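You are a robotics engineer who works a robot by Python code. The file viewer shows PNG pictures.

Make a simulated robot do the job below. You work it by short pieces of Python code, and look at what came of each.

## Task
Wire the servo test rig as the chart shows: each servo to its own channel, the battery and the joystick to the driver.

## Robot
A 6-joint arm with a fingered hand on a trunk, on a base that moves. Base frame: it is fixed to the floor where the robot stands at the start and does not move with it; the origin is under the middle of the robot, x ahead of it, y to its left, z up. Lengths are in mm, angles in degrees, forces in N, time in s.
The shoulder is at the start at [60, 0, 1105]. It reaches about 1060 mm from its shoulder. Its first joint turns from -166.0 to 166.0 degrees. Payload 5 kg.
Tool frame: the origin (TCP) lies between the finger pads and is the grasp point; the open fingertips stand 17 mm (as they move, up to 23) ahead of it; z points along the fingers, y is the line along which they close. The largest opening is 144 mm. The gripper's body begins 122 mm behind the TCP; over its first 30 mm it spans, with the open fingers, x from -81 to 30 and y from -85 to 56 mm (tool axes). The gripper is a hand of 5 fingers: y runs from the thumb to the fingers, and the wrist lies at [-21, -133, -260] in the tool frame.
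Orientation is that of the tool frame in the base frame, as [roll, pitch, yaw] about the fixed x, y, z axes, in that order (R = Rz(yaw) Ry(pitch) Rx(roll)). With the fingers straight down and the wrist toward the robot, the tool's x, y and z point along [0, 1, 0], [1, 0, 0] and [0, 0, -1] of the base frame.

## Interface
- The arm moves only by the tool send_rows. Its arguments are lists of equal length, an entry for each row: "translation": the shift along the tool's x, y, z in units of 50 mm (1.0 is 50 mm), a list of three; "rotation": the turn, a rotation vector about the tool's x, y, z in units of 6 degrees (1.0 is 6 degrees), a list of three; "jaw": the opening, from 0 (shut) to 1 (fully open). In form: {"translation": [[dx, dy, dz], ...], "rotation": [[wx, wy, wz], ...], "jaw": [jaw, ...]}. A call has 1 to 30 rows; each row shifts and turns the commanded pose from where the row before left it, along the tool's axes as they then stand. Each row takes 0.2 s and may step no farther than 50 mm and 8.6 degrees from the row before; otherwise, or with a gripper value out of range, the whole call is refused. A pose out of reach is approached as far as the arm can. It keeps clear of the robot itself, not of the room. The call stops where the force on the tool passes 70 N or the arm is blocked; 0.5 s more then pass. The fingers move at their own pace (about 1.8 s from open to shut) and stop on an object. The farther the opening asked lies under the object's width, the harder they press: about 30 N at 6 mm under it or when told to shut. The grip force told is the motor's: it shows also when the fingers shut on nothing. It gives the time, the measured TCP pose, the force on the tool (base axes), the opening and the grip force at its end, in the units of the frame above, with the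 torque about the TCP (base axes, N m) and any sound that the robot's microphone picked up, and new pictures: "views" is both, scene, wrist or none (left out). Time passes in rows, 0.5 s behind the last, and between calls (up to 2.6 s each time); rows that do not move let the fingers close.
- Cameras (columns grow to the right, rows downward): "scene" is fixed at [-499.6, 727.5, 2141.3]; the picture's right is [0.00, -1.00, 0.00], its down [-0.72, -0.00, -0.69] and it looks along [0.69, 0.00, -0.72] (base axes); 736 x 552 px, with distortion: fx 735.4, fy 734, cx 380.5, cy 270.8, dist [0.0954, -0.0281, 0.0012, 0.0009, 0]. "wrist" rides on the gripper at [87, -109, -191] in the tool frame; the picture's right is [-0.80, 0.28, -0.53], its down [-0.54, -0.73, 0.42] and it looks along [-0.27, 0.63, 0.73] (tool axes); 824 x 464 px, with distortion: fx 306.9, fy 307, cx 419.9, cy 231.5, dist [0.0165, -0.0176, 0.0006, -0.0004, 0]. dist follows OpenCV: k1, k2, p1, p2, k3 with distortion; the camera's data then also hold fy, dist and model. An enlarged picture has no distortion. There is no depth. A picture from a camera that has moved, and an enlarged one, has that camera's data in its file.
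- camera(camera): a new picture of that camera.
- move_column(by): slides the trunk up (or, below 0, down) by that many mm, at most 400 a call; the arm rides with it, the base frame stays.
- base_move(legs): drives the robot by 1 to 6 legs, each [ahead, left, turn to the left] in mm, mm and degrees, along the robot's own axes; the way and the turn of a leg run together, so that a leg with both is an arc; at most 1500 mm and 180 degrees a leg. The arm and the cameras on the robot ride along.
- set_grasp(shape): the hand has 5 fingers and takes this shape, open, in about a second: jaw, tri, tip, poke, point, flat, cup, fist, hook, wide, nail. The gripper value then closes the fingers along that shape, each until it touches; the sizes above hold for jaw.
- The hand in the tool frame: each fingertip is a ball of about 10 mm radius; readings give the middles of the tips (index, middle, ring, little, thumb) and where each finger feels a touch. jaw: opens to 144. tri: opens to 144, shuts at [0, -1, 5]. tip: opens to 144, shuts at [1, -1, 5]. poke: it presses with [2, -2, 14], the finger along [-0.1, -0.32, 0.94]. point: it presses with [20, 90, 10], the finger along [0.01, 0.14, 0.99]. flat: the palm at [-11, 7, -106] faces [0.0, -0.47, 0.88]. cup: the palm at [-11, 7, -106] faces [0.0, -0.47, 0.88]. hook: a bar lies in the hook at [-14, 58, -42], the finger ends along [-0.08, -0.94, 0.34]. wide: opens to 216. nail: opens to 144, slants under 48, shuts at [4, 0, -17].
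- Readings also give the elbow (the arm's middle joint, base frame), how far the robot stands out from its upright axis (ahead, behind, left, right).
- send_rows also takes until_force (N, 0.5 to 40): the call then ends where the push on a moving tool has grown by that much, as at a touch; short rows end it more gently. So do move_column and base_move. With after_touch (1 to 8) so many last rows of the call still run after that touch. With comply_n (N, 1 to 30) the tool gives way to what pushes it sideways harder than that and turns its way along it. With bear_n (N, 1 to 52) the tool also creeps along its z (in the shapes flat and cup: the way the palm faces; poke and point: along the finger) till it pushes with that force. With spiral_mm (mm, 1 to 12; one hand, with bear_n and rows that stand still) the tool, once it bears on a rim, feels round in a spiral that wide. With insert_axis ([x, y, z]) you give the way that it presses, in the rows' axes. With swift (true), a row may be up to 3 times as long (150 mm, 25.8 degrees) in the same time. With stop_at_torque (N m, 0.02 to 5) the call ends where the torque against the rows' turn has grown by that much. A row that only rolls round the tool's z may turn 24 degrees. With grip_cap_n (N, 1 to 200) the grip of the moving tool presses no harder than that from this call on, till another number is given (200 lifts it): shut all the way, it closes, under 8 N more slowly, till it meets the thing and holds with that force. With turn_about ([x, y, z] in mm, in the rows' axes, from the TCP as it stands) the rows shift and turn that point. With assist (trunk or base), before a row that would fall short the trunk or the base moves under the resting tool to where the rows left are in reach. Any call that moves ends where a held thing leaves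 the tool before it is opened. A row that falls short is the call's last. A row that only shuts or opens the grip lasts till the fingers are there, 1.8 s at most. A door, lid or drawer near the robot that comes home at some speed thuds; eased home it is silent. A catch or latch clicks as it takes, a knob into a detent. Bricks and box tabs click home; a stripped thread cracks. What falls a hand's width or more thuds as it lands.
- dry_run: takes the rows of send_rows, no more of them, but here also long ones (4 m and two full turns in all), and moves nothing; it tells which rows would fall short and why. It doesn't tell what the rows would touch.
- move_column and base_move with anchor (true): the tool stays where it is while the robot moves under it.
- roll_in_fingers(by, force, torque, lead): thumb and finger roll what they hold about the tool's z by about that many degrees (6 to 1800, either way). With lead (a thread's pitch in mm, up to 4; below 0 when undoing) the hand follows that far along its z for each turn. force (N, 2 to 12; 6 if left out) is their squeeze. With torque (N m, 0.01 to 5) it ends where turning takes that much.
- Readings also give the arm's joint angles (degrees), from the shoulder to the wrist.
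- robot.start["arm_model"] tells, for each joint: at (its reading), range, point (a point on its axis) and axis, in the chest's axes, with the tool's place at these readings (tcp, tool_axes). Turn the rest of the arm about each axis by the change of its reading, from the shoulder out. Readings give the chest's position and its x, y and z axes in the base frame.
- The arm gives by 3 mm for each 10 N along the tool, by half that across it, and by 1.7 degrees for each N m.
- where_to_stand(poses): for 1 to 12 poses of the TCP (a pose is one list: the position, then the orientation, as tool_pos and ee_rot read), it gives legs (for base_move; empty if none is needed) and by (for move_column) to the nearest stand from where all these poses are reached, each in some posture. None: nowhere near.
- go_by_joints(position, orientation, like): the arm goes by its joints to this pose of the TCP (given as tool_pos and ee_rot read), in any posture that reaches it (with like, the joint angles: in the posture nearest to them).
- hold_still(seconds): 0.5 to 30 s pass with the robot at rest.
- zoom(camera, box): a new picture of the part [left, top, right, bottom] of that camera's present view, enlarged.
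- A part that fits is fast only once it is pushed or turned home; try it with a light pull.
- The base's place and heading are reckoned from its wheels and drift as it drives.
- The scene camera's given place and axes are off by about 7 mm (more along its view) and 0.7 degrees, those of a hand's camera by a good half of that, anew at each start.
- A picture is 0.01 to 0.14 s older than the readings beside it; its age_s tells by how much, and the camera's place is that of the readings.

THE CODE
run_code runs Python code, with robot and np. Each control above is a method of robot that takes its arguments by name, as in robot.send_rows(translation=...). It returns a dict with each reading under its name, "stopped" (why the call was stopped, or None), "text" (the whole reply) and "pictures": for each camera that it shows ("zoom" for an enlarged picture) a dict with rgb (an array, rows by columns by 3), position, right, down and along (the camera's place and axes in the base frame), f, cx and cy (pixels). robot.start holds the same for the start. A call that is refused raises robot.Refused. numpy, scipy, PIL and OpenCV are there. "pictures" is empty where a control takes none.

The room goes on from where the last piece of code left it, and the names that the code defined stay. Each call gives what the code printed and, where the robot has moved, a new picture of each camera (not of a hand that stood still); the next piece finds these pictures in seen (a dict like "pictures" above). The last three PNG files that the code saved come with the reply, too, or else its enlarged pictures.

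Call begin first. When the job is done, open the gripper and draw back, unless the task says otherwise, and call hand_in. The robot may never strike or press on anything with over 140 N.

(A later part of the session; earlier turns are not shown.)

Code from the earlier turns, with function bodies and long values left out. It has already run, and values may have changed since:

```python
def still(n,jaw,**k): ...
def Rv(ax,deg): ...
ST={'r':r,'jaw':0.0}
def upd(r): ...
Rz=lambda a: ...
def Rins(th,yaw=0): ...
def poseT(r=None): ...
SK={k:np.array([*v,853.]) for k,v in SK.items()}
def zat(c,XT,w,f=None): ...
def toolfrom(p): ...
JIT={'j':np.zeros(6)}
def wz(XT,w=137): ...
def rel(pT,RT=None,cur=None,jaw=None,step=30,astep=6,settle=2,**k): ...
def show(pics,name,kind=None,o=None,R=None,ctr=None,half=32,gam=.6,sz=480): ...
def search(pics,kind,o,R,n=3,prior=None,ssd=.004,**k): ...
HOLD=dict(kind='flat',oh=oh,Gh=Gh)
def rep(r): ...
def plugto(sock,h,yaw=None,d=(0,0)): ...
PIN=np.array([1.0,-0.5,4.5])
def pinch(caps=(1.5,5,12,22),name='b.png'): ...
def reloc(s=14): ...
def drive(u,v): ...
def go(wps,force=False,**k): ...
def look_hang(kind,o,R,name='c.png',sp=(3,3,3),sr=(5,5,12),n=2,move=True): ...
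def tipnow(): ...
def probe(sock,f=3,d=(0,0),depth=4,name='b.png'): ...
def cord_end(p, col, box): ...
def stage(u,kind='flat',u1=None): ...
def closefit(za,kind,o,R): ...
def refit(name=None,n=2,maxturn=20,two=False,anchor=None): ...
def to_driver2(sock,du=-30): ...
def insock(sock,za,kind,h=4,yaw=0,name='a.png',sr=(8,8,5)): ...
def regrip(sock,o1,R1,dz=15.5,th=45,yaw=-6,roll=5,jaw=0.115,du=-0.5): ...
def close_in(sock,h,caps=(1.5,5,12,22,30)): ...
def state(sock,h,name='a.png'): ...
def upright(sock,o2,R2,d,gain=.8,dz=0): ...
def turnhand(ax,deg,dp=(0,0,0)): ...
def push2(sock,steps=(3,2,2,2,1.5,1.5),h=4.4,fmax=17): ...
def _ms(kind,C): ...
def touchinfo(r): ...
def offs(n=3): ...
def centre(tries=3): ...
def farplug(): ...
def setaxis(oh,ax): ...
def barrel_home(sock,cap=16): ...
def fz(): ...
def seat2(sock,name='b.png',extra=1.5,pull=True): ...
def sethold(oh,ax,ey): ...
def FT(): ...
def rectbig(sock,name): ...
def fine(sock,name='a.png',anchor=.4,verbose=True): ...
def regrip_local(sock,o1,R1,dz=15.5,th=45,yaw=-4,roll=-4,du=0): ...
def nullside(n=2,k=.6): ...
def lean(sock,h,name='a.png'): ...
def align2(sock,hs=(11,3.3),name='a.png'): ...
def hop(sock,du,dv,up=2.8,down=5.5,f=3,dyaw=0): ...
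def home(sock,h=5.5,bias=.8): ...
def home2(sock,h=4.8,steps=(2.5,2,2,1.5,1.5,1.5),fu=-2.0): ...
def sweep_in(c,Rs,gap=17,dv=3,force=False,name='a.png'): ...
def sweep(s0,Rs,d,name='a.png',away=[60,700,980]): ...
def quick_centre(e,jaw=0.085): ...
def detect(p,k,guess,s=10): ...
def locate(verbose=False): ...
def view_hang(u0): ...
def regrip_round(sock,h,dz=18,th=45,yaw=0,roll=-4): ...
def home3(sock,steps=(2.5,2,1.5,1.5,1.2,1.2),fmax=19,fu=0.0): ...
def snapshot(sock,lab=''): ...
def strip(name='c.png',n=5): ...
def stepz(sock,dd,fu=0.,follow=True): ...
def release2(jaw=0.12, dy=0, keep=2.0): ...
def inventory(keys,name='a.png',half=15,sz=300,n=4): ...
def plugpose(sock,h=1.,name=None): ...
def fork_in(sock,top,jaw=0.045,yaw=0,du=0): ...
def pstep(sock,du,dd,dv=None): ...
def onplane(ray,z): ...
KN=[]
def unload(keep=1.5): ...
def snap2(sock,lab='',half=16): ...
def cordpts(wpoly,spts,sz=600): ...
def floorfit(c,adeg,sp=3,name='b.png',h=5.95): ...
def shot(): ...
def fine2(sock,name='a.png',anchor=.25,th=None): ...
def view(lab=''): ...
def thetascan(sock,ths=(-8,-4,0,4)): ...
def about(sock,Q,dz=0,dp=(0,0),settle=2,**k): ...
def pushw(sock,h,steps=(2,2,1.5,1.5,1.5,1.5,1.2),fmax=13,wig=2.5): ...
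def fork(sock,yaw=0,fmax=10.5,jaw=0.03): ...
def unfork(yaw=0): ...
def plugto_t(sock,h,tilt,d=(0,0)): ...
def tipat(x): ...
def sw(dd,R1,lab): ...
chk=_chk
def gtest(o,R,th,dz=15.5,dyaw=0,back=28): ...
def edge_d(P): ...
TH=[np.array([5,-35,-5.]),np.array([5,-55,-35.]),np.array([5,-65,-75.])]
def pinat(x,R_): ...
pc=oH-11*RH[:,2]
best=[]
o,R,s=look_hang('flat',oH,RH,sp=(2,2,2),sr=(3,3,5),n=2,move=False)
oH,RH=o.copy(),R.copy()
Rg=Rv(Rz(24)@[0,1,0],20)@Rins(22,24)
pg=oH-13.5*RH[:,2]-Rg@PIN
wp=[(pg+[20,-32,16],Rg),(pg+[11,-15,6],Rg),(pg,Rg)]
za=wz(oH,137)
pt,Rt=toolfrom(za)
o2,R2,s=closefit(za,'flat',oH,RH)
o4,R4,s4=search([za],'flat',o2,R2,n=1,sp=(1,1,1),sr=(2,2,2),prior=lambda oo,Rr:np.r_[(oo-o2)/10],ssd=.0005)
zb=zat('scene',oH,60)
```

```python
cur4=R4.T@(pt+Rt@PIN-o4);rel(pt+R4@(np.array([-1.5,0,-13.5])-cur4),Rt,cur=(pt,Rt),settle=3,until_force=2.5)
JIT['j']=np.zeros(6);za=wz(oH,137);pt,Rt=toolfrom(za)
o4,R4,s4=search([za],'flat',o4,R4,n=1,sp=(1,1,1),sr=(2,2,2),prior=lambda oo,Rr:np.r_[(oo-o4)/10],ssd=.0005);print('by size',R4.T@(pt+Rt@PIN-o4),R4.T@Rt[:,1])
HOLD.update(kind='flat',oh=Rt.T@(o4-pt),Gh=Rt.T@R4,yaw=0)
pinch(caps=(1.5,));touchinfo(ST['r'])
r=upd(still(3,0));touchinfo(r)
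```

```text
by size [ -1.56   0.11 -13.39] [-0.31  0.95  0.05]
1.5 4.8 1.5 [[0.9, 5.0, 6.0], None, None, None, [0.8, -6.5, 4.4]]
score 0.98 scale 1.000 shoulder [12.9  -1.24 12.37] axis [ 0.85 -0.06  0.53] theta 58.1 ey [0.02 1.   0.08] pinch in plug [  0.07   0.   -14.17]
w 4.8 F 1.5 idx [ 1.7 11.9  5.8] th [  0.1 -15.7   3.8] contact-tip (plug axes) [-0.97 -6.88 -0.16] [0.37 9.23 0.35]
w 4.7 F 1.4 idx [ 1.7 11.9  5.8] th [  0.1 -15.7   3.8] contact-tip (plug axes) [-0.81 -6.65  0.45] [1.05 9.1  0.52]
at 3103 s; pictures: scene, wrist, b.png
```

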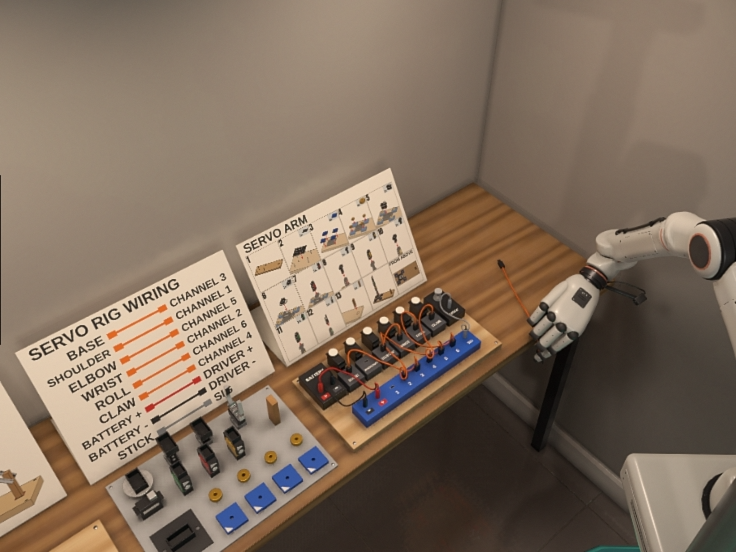

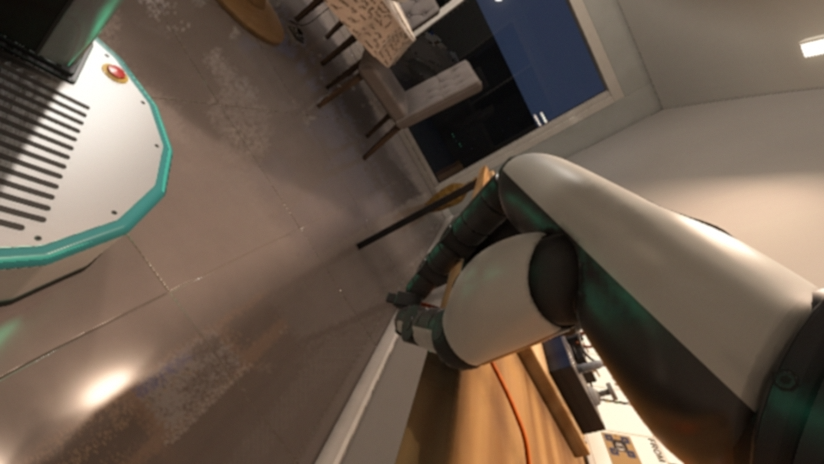

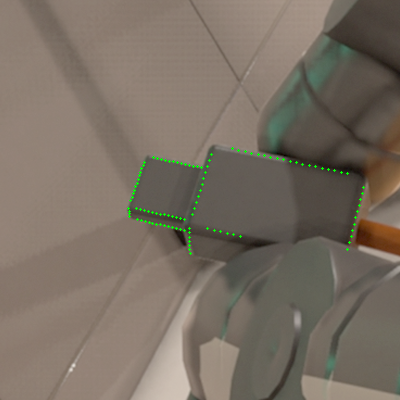

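```python
p,Rr=ST['cur'];pin=p+Rr@PIN
# first take some roll out (away from wall and edge), then pitch about the pinch axis
R1=Rv(Rz(20)@[0,1,0],12)@Rins(24,20);R2_=R1@Rv([0,1,0],11)
for Rx_ in (R1,R2_):
    pg=pin+[0,-3,2]-Rx_@PIN;print(edge_d(np.array([pg+Rx_@k for k in KN+TH])).round(),Rx_[:,2].round(2))
go([pinat(pin+[0,-3,2],R1),pinat(pin+[0,-3,2],R2_)],step=3,astep=2,settle=2,until_force=2.5)
pinch(caps=(1.5,));touchinfo(ST['r'])
```

```text
[37. 23. 38. 28. 30. 47.] [-0.32  0.32 -0.89]
[30. 15. 28. 26. 24. 41.] [-0.27  0.14 -0.95]
1.5 4.9 1.5 [[1.8, 4.8, 5.8], None, None, None, [1.1, -6.7, 4.2]]
score 0.99 scale 1.001 shoulder [13.04 -1.43 12.02] axis [ 0.85 -0.06  0.52] theta 58.7 ey [0.02 1.   0.08] pinch in plug [  0.09   0.13 -13.91]
w 4.9 F 1.5 idx [ 1.7 11.9  5.8] th [  0.1 -15.7   3.8] contact-tip (plug axes) [-0.39 -7.07  0.5 ] [0.74 9.02 0.53]
at 3107 s; pictures: scene, wrist, b.png
```

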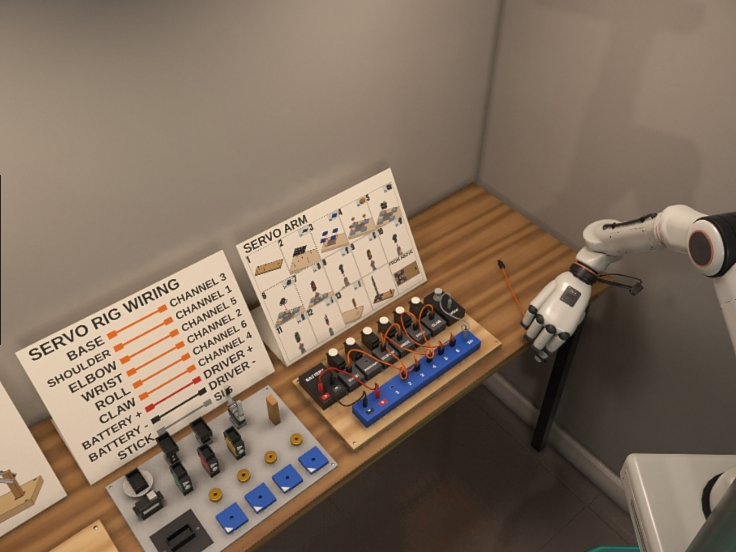

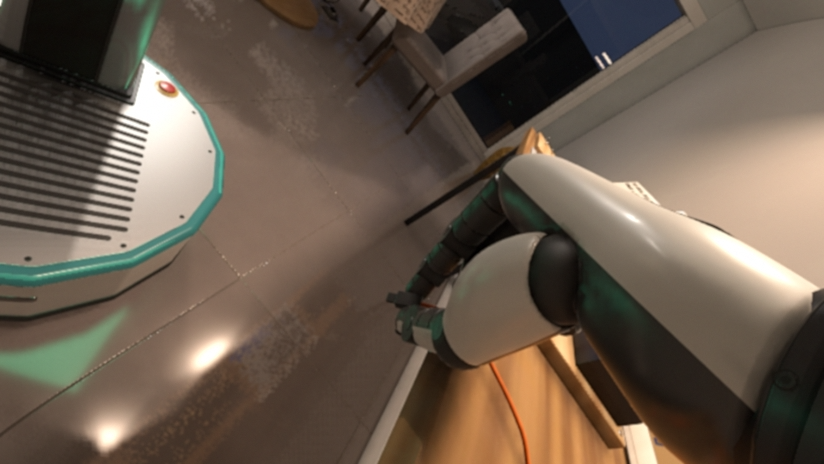

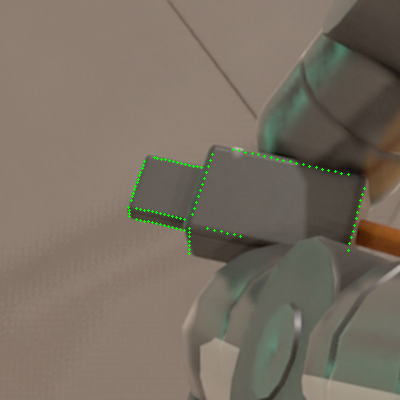

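```python
pinch(caps=(5,12));touchinfo(ST['r'])
p,Rr=ST['cur'];u=100
wp=[((p[0]+2,643,815),Rins(22,10)),((u,650,850),Rins(24)),((u,690,930),Rins(30))]
print(chk(wp))
go(wp,step=8,astep=3,settle=0);rep(ST['r'])
refit('a.png',two=False);touchinfo(ST['r'])
```

```text
5 4.3 5.2 [[1.4, 4.8, 5.7], None, None, None, [1.1, -6.9, 4.2]]
12 4.8 12.3 [[0.5, 4.9, 5.9], None, None, None, [0.9, -7.1, 4.3]]
score 0.97 scale 1.001 shoulder [13.48 -1.83 10.9 ] axis [ 0.85 -0.1   0.52] theta 58.8 ey [0.04 0.99 0.12] pinch in plug [ -1.32   0.03 -14.02]
w 4.8 F 12.3 idx [ 1.4 10.6  6.4] th [ -0.3 -14.8   4. ] contact-tip (plug axes) [-0.52 -5.75 -0.47] [1.02 7.72 0.43]
{'ok': True, 'margin': 32, 'jump': 7, 'err': np.float64(0.0), 'umax': 268, 'q6min': 63, 'q': array([ -13.,   22.,    0.,  111., -103.,  -67.,   34.])}
{'contact_force': [0.5, -0.9, 1.1], 'touch': [[0.9, 4.8, 5.3], None, None, None, [1.1, -6.4, 3.9]], 'width': 4.7, 'gripper_force': 11.9} [] None
score 0.97 scale 1.001 shoulder [13.3  -1.33 11.54] axis [ 0.82 -0.06  0.57] theta 55.5 ey [0.02 1.   0.08] pinch in plug [ -1.2    0.19 -14.12]
  turned 4.3 since last sockets 12
w 4.7 F 11.9 idx [ 1.4 10.6  6.4] th [ -0.8 -14.7   3.7] contact-tip (plug axes) [ 0.31 -5.88 -0.7 ] [1.36 8.32 1.2 ]
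at 3115 s; pictures: scene, wrist, b.png, a.png
```

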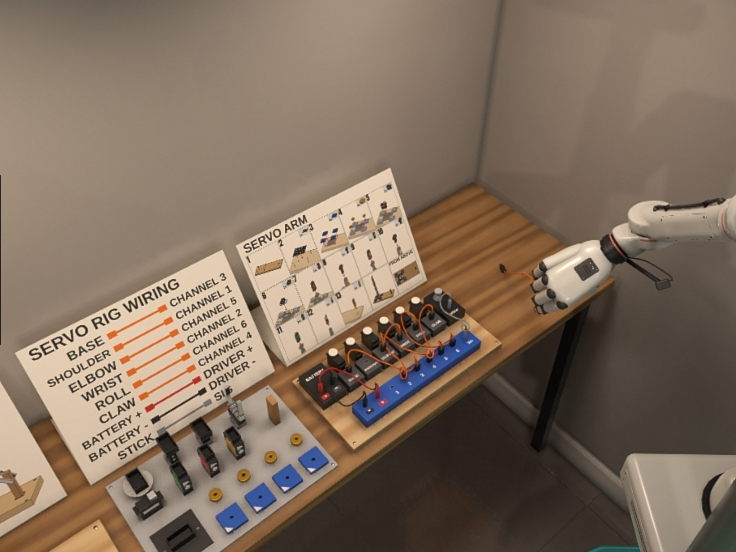

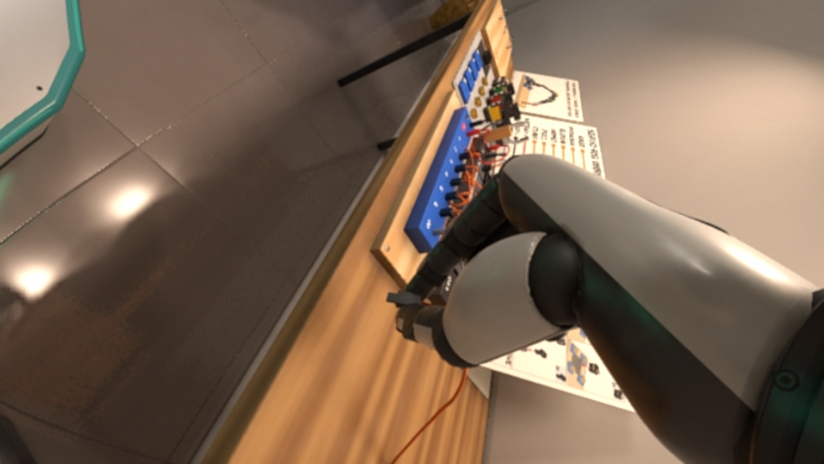

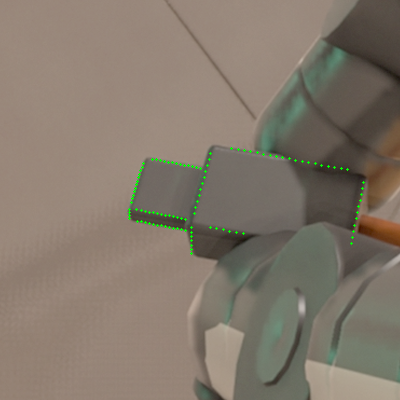

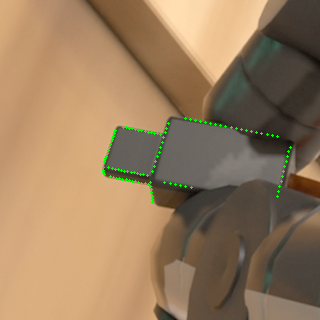

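```python
wp=[((125,770,1040),Rins(28)),((150,825,1130),Rins(28)),((135,780,1170),Rins(28))]
print(chk(wp))
go(wp,step=10,astep=3,settle=0);upd(robot.hold_still(seconds=1.5));touchinfo(ST['r'])
cc=np.array([140,800,1010.]);show([zat('scene',cc,220)],'a.png',ctr=cc,half=200,sz=700)
```

```text
{'ok': True, 'margin': 39, 'jump': 6, 'err': np.float64(0.0), 'umax': 283, 'q6min': 70, 'q': array([ -14.,   25.,    0.,   70., -105.,  -98.,   79.])}
w 4.0 F 12.0 idx [ 2.  10.8  6.7] th [  0.5 -15.    3.9] contact-tip (plug axes) [-0.55 -5.22 -0.61] [1.1  8.02 1.02]
at 3125 s; pictures: scene, wrist, a.png
```

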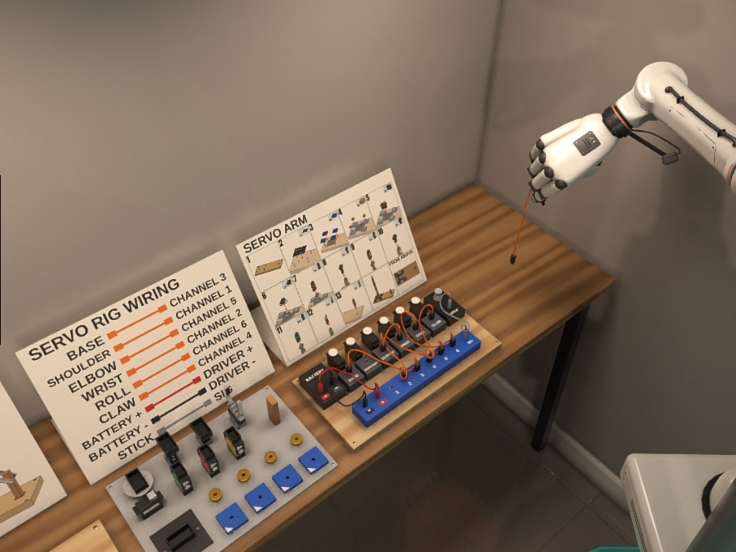

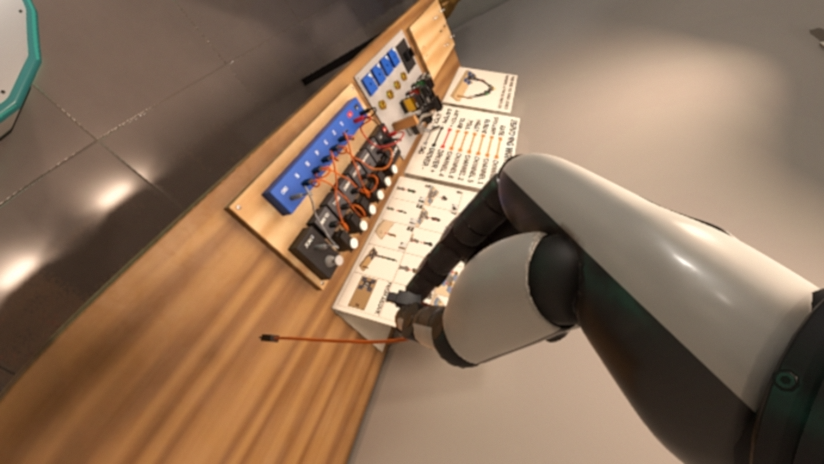

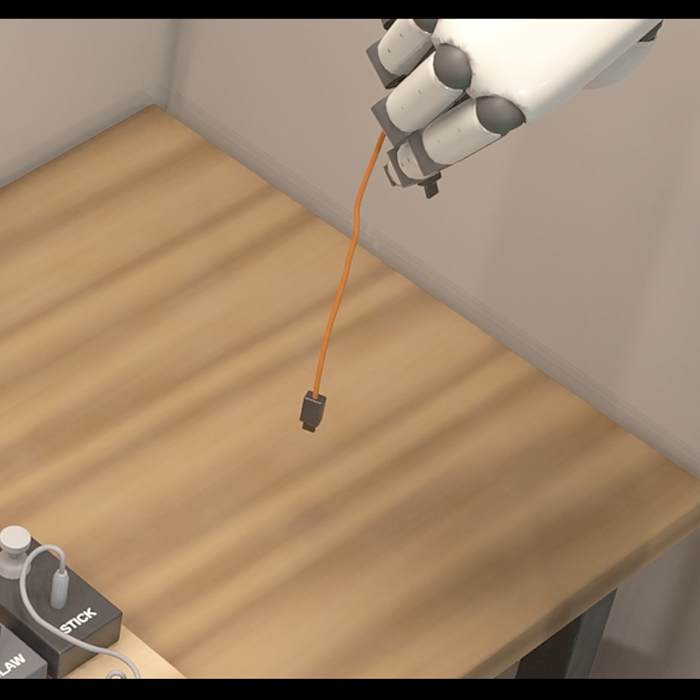

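```python
go([((135,700,1175),Rins(28))],step=10,settle=0)
drive(-150,50);reloc();touchinfo(ST['r']);print(poseT()[0])
```

```text
base [-149.8    47.44] None
16 offset [0.2  0.57] sd [0.19 0.21]
reloc [-0.63  0.52  0.04] inliers 15 of 16
w 4.0 F 11.6 idx [ 2.  10.8  6.7] th [  0.5 -15.    3.9] contact-tip (plug axes) [-0.59 -5.94 -0.93] [ 1.37  7.82 -0.5 ]
[   9.92  656.63 1175.5 ]
at 3130 s; pictures: scene, wrist, 7363_zoom.png, 7364_zoom.png, 7365_zoom.png
```

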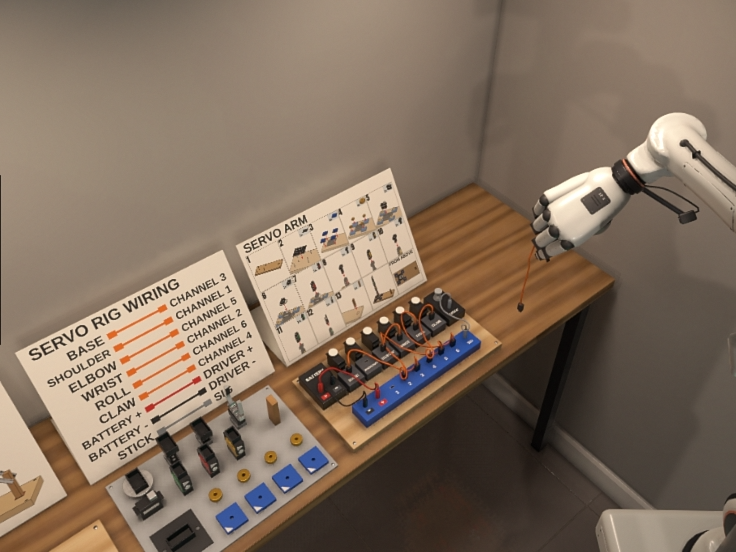

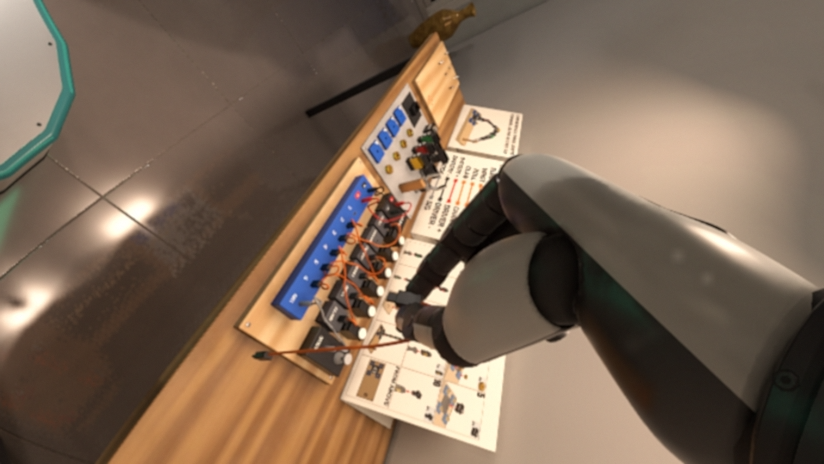

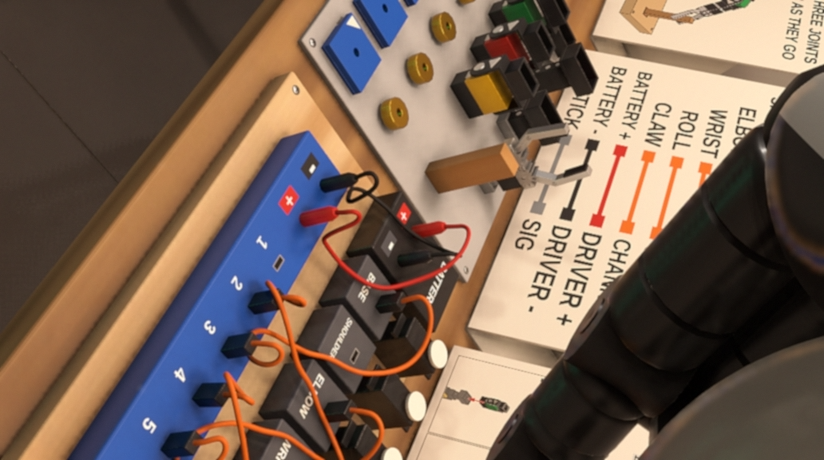

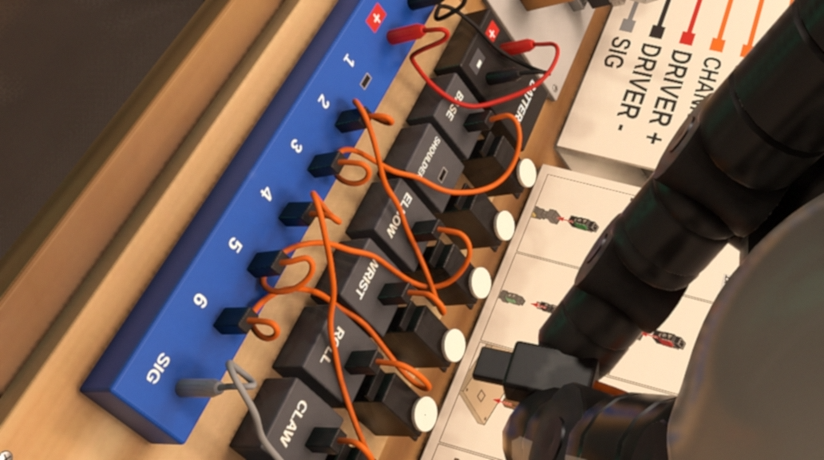

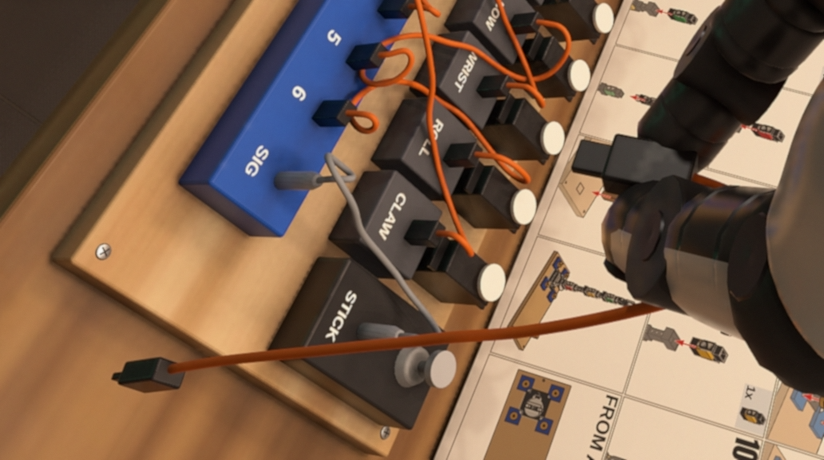

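```python
sock='1';u=SK[sock][0]-20;HOLD['yaw']=0
wp=[((-120,600,1160),Rins(28)),((u,600,1150),Rins(28)),((u,600,1020),Rins(15))];print(chk(wp))
go(wp,step=12,astep=3,settle=0);upd(robot.hold_still(seconds=1.5));touchinfo(ST['r'])
refit('a.png',two=True)
cc=np.array([u,620,900.]);show([zat('scene',cc,220)],'b.png',ctr=cc,half=180,sz=600)
```

```text
{'ok': True, 'margin': 34, 'jump': 3, 'err': np.float64(0.0), 'umax': 124, 'q6min': 61, 'q': array([ -45.,    8.,    0.,  113., -116.,  -61.,   79.])}
w 4.0 F 12.0 idx [ 2.  10.8  6.7] th [  0.5 -15.    3.9] contact-tip (plug axes) [-0.54 -5.53 -0.73] [ 1.25  7.74 -0.3 ]
score 0.99 scale 0.999 shoulder [13.84 -1.99  9.96] axis [ 0.85 -0.04  0.52] theta 58.8 ey [-0.01  1.    0.09] pinch in plug [ -2.01   1.1  -13.76]
  turned 3.8 since last sockets 6
at 3144 s; pictures: scene, wrist, a.png, b.png
```

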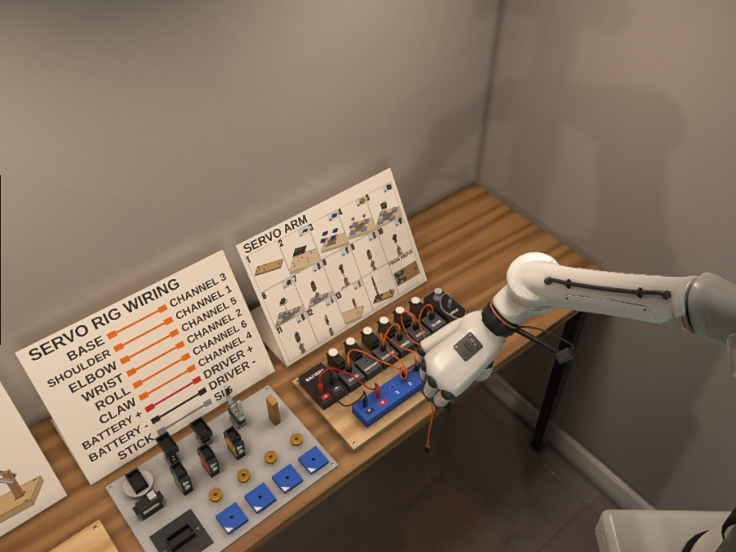

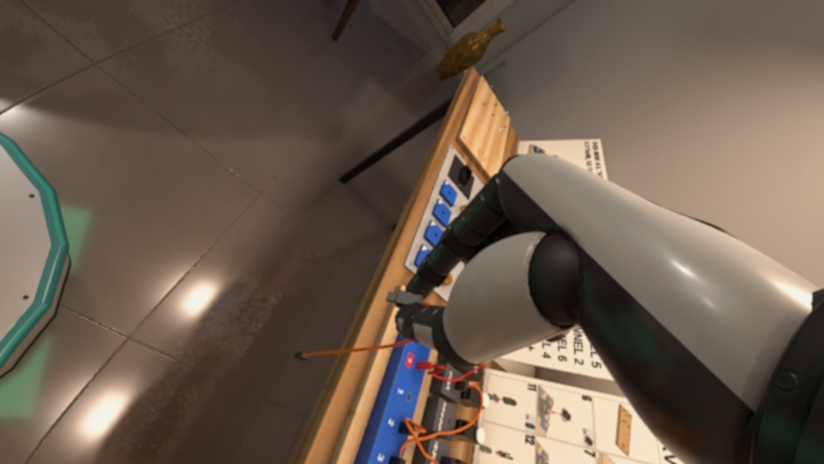

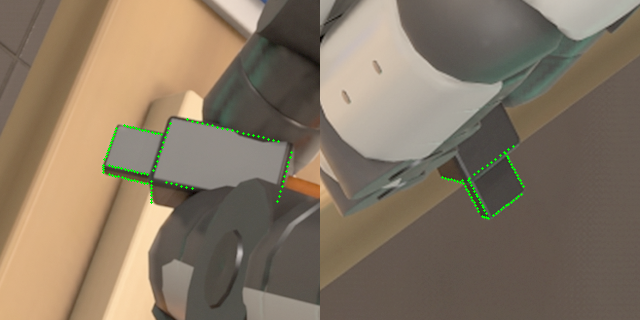

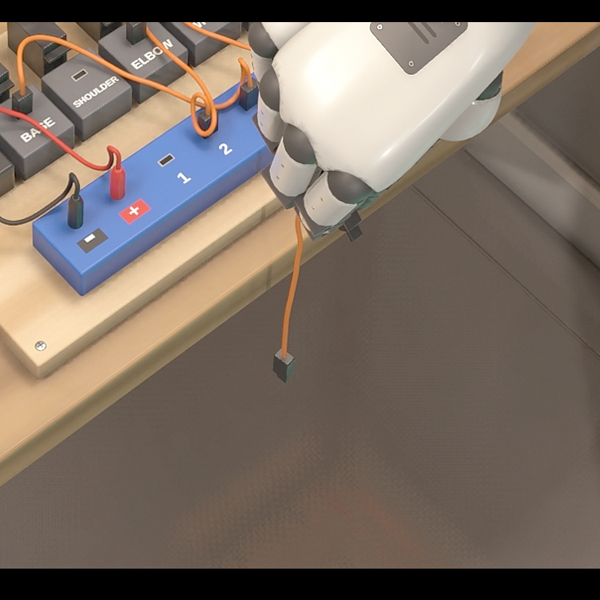

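```python
pp,Rp=plugto(sock,45,d=(-14,-25));print(pp,Rp[:,2])
wp=[((u,615,960),Rins(35)),((u,680,948),Rins(50)),(pp,Rp)];print(chk(wp))
go(wp,step=8,astep=3,settle=0,until_force=4);upd(still(3,0))
p,R=locate();cc=SK[sock]+[0,-10,25]
show([wz(cc,260),zat('scene',cc+[0,-40,-20],120)],'a.png',ctr=cc,half=75,sz=600)
```

```text
[-283.31  737.6   935.67] [-0.1   0.85 -0.52]
{'ok': True, 'margin': 17, 'jump': 14, 'err': np.float64(0.0001), 'umax': -118, 'q6min': 38, 'q': array([-41.,  26.,   0., 121., -48., -56., -22.])}
at 3154 s; pictures: scene, wrist, a.png
```

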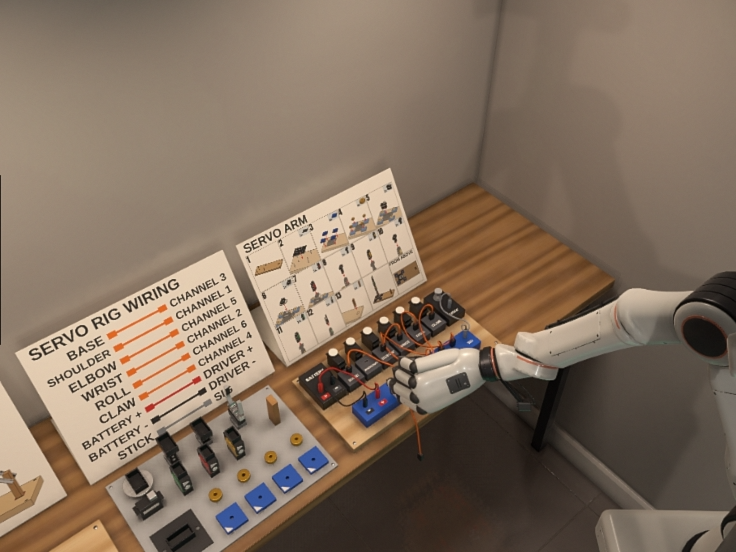

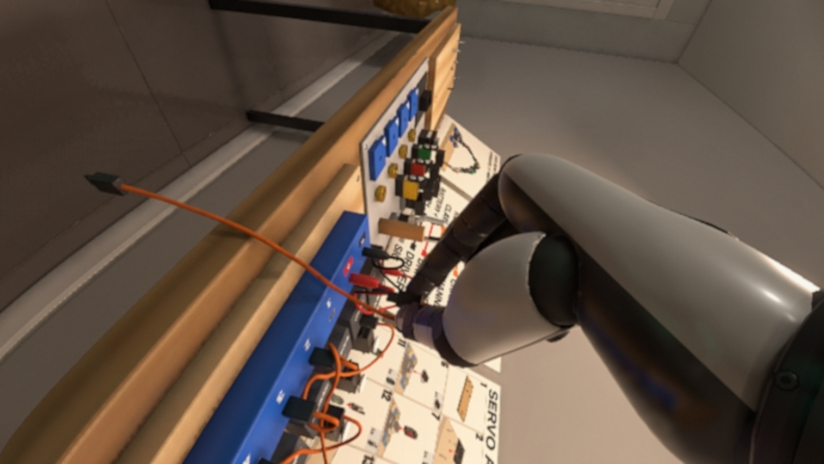

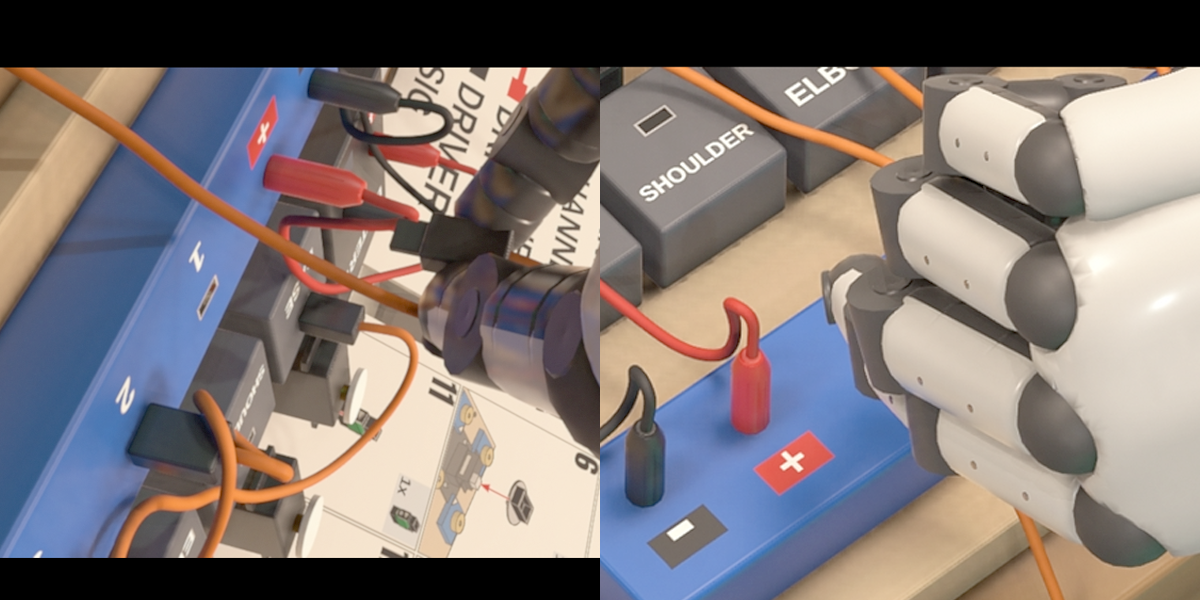

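```python
go([plugto(sock,38,d=(4,-4)),plugto(sock,20,d=(3,0))],step=5,astep=3,settle=2,until_force=3)
p,R=locate();cc=SK[sock]+[0,0,18]
show([wz(cc,200)],'a.png',ctr=cc,half=45,sz=800);print(JIT['n'],FT())
```

```text
6 [ 0.03 -0.13 -0.33]
at 3158 s; pictures: scene, wrist, a.png
```

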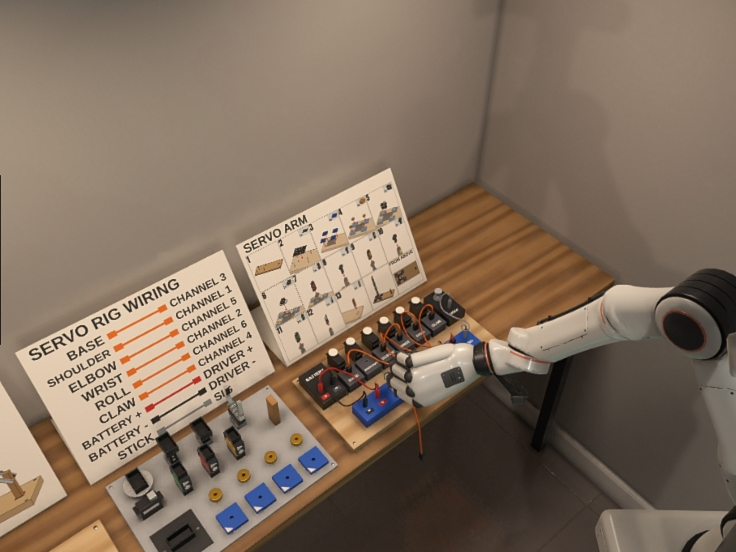

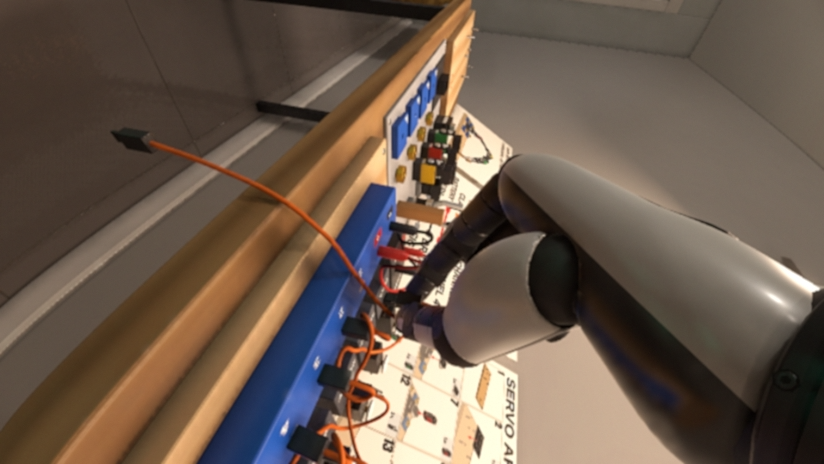

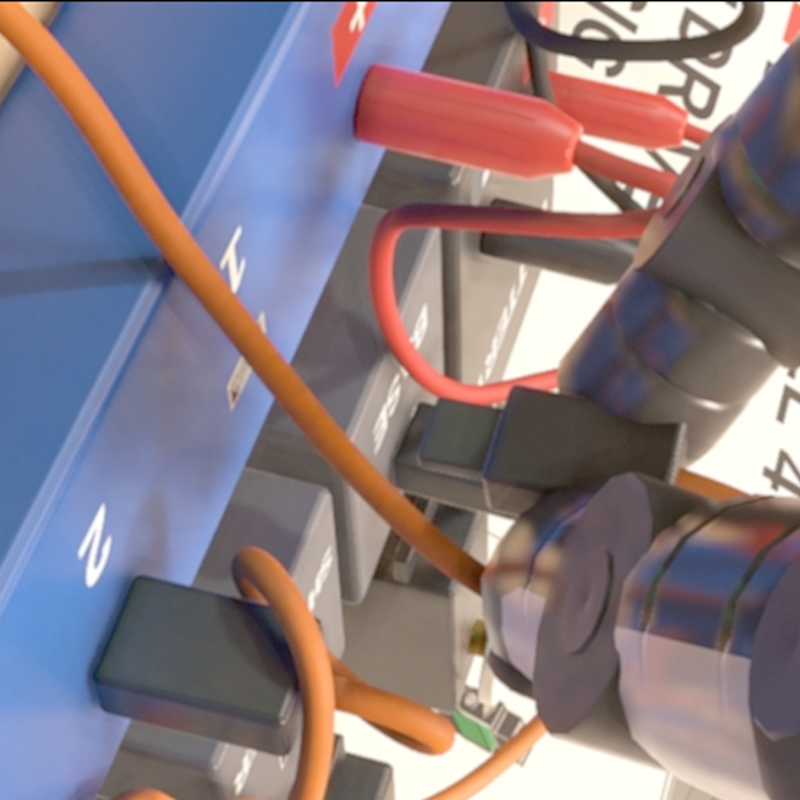

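```python
pp,Rp=plugto(sock,50,d=(-4,-25));u2=SK[sock][0]+42
wp=[(pp,Rp),((u+10,680,955),Rins(50)),((u+20,625,965),Rins(42)),((u2,625,965),Rins(42))];print(chk(wp))
go(wp,step=8,astep=3,settle=0,until_force=4);upd(robot.hold_still(seconds=1.5))
wp=[((u2,675,950),Rins(50)),plugto(sock,45,d=(22,-50)),plugto(sock,36,d=(0,-20)),plugto(sock,20,d=(-4,0))];print(chk(wp))
go(wp,step=6,astep=3,settle=0,until_force=3);upd(still(3,0))
p,R=locate();cc=SK[sock]+[0,0,18]
show([wz(cc,200)],'a.png',ctr=cc,half=45,sz=800);print(JIT['n'],FT())
```

```text
{'ok': True, 'margin': 13, 'jump': 11, 'err': np.float64(0.0001), 'umax': -93, 'q6min': 40, 'q': array([-36.,   5.,   0., 133., -80., -46.,  11.])}
{'ok': True, 'margin': 15, 'jump': 10, 'err': np.float64(0.0001), 'umax': -90, 'q6min': 46, 'q': array([-39.,  32.,   0., 116., -49., -57., -22.])}
6 [-0.32  0.17 -0.18]
at 3179 s; pictures: scene, wrist, a.png
```

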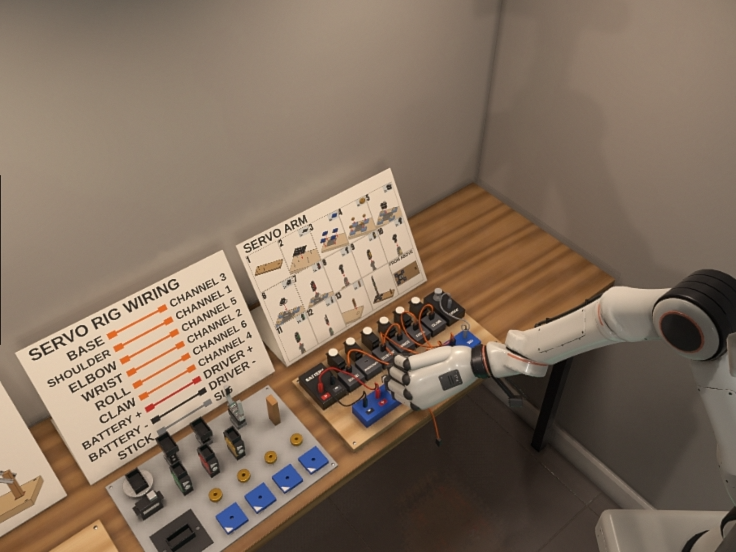

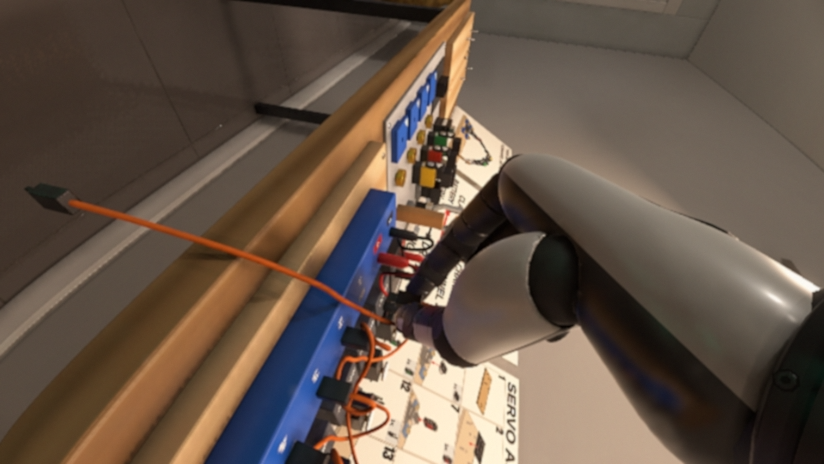

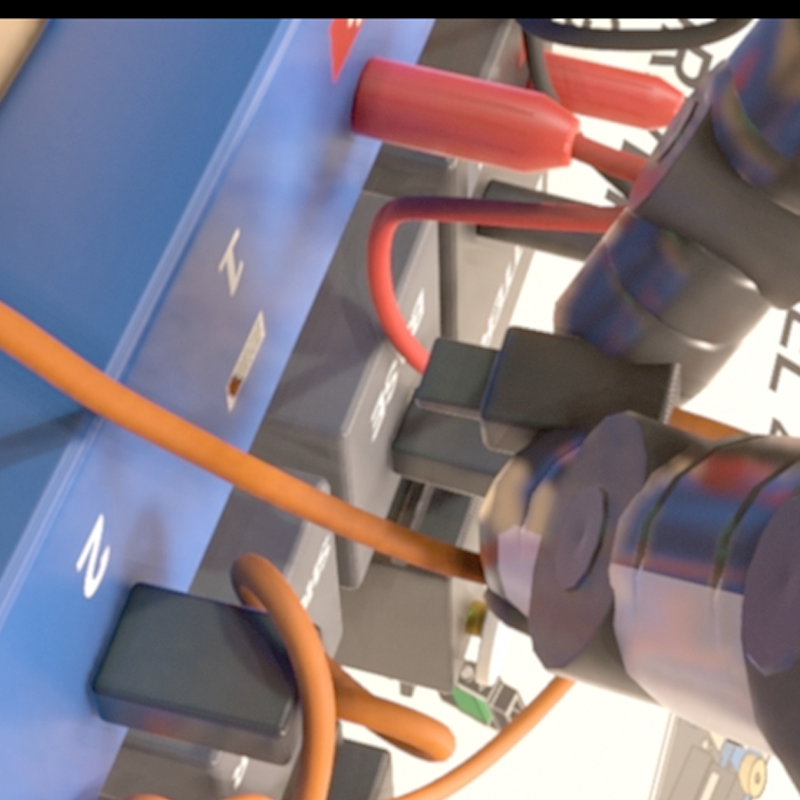

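```python
go([plugto(sock,10,d=(-2,0)),plugto(sock,4)],step=3,astep=3,settle=3,until_force=2.5);print(FT())
fine2(sock);touchinfo(ST['r']);print(HOLD)
```

```text
[ 0.03  0.04 -0.53]
fine tip [-0.79 -0.06  4.79] axis [ 0.03  0.01 -1.  ] twist/score [(11.3, 0.95), (11.2, 0.95), (5.9, 0.95), (6.0, 0.95), (8.0, 0.94)] n 6
w 4.0 F 11.7 idx [ 2.  10.8  6.7] th [  0.2 -14.2   4.1] contact-tip (plug axes) [ 1.23 -5.17 -0.83] [-0.07  7.38  0.27]
{'kind': 'flat', 'oh': array([13.93, -1.79,  9.97]), 'Gh': array([[ 0.52,  0.12,  0.85],
       [-0.11,  0.99, -0.08],
       [-0.85, -0.05,  0.52]]), 'yaw': 0}
at 3183 s; pictures: scene, wrist, a.png
```

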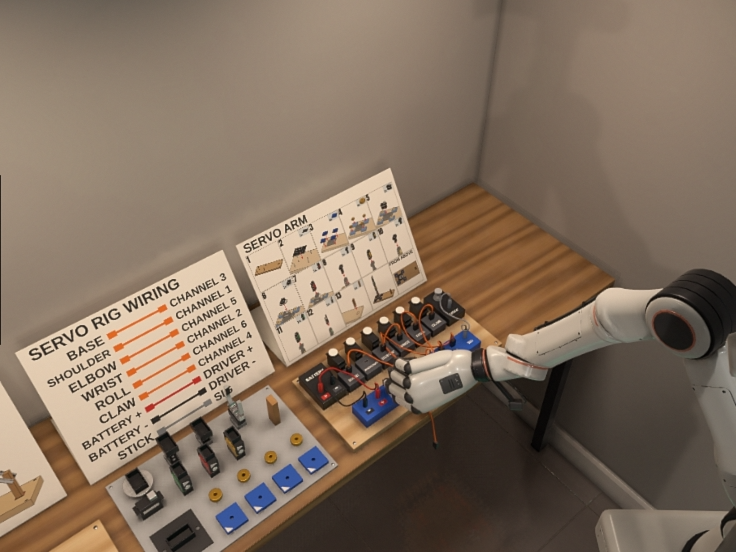

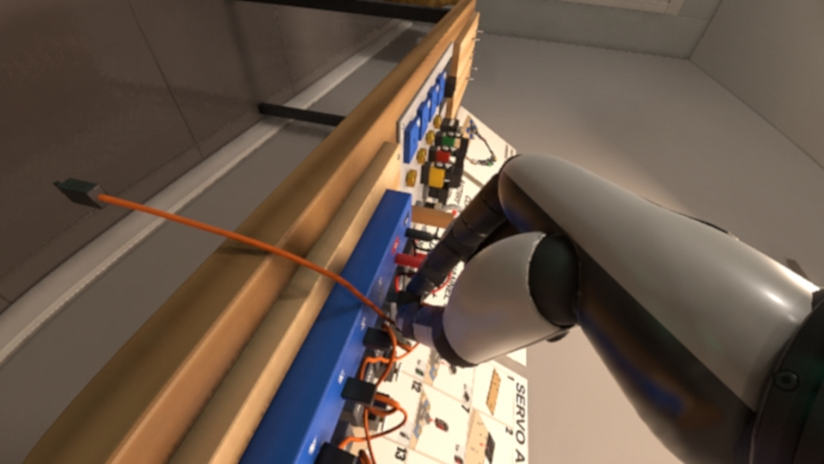

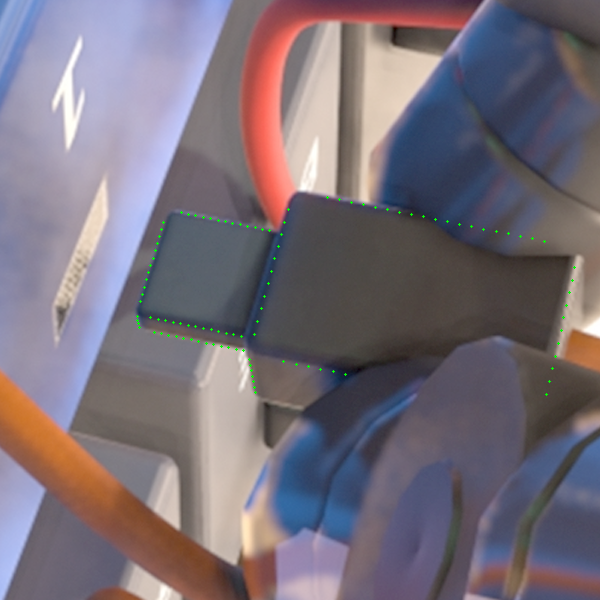

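```python
HOLD['Gh']=HOLD['Gh']@Rz(7)
p,R=locate();ST['cur']=(p,R)
rel(*plugto(sock,3),step=1.5,astep=2,settle=3,until_force=2.5)
p,R=locate();ST['cur']=(p,R);print(tipnow()-SK[sock])
probe(sock,f=3)
a,h,d=lean(sock,7.5)
```

```text
[ 0.14 -0.58  2.76]
STOP stopped in row 9: the force on the tool changed by as much as was asked; the commanded pose now lies on the row's line, as far along as the tool got
{'contact_force': [0.0, 0.4, 2.0], 'touch': [[0.9, 5.4, 6.3], None, None, None, [0.2, -7.4, 4.6]], 'width': 4.1, 'gripper_force': 11.7} [] stopped in row 9: the force on the tool changed by as much as was asked; the commanded pose now lies on the row's line, as far along as the tool got
tip by hand pose [ 0.36 -0.47 -2.02] 5
lean -3.7 (tip to the right +) h 6.8 s 0.95 pinch [ -1.81   0.71 -13.24] F [-0.31  0.25  2.  ] idx [2.0, 10.8, 6.7] th [0.2, -14.2, 4.1] []
at 3188 s; pictures: scene, wrist, b.png, a.png
```

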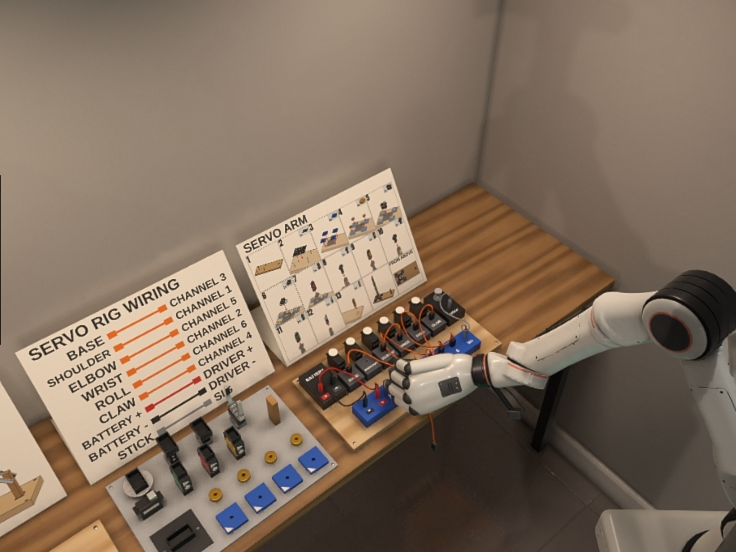

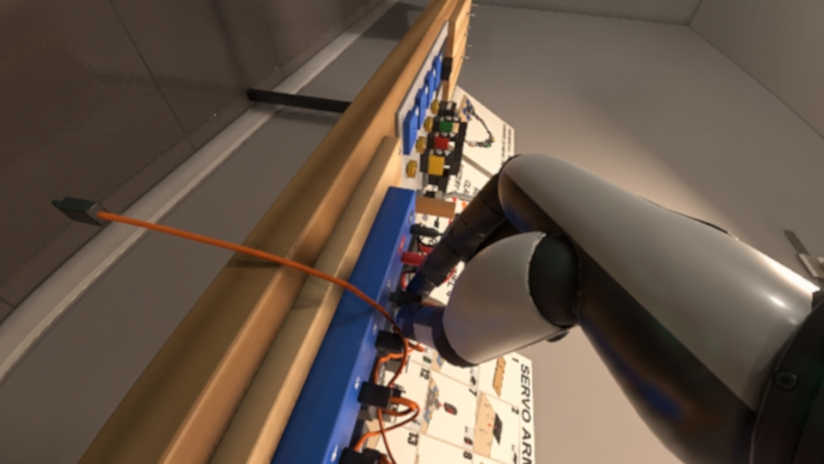

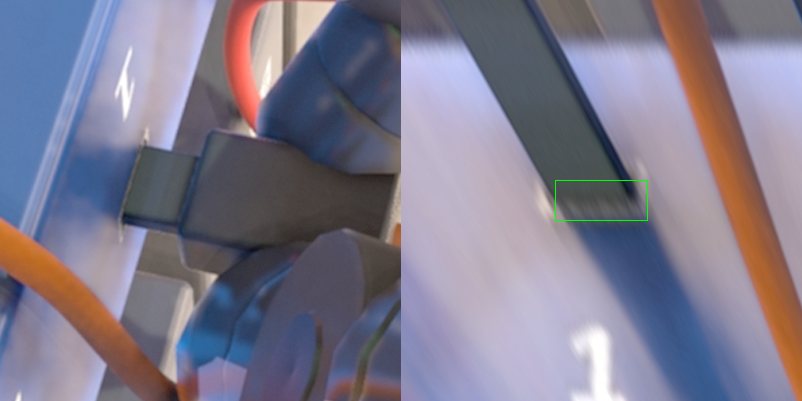

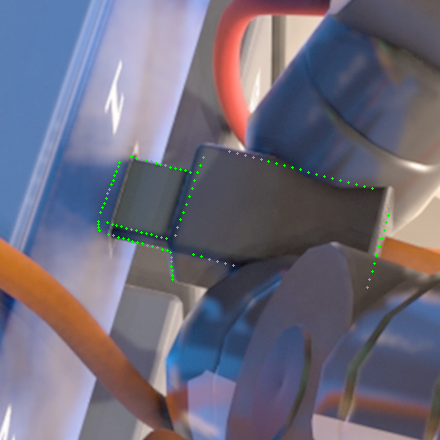

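```python
ST['cur']=ST.get('cur') or poseT()
for i,ang in enumerate((-4,8,-8,8,-4)):
    F=FT();dz=.7 if F[2]<3.2 else 0.1
    r=about(sock,Rz(ang),dz=dz,dp=(float(np.clip(.15*a+F[0]*.2,-.6,.6)),float(np.clip(F[1]*.25,-.5,.5))),settle=3,until_force=6)
    a,h,d=lean(sock,h);print('   w',r['width'])
    if h<5.6: print('in after',i,ang);break
```

```text
lean -3.4 (tip to the right +) h 6.9 s 0.96 pinch [ -2.45   1.12 -12.75] F [ 0.06 -0.    2.47] idx [2.0, 10.8, 6.7] th [0.2, -14.2, 4.1] []
   w 4.1
lean -0.6 (tip to the right +) h 6.3 s 0.95 pinch [ -1.62   0.88 -12.87] F [-0.55  0.    3.46] idx [2.0, 10.8, 6.7] th [-0.8, -15.3, 3.6] []
   w 4.0
lean 5.9 (tip to the right +) h 3.7 s 0.73 pinch [ -0.88   0.86 -14.37] F [0.41 0.21 0.58] idx [2.0, 10.8, 6.7] th [-0.8, -15.3, 3.6] []
   w 4.0
in after 2 -8
at 3194 s; pictures: scene, wrist, a.png
```

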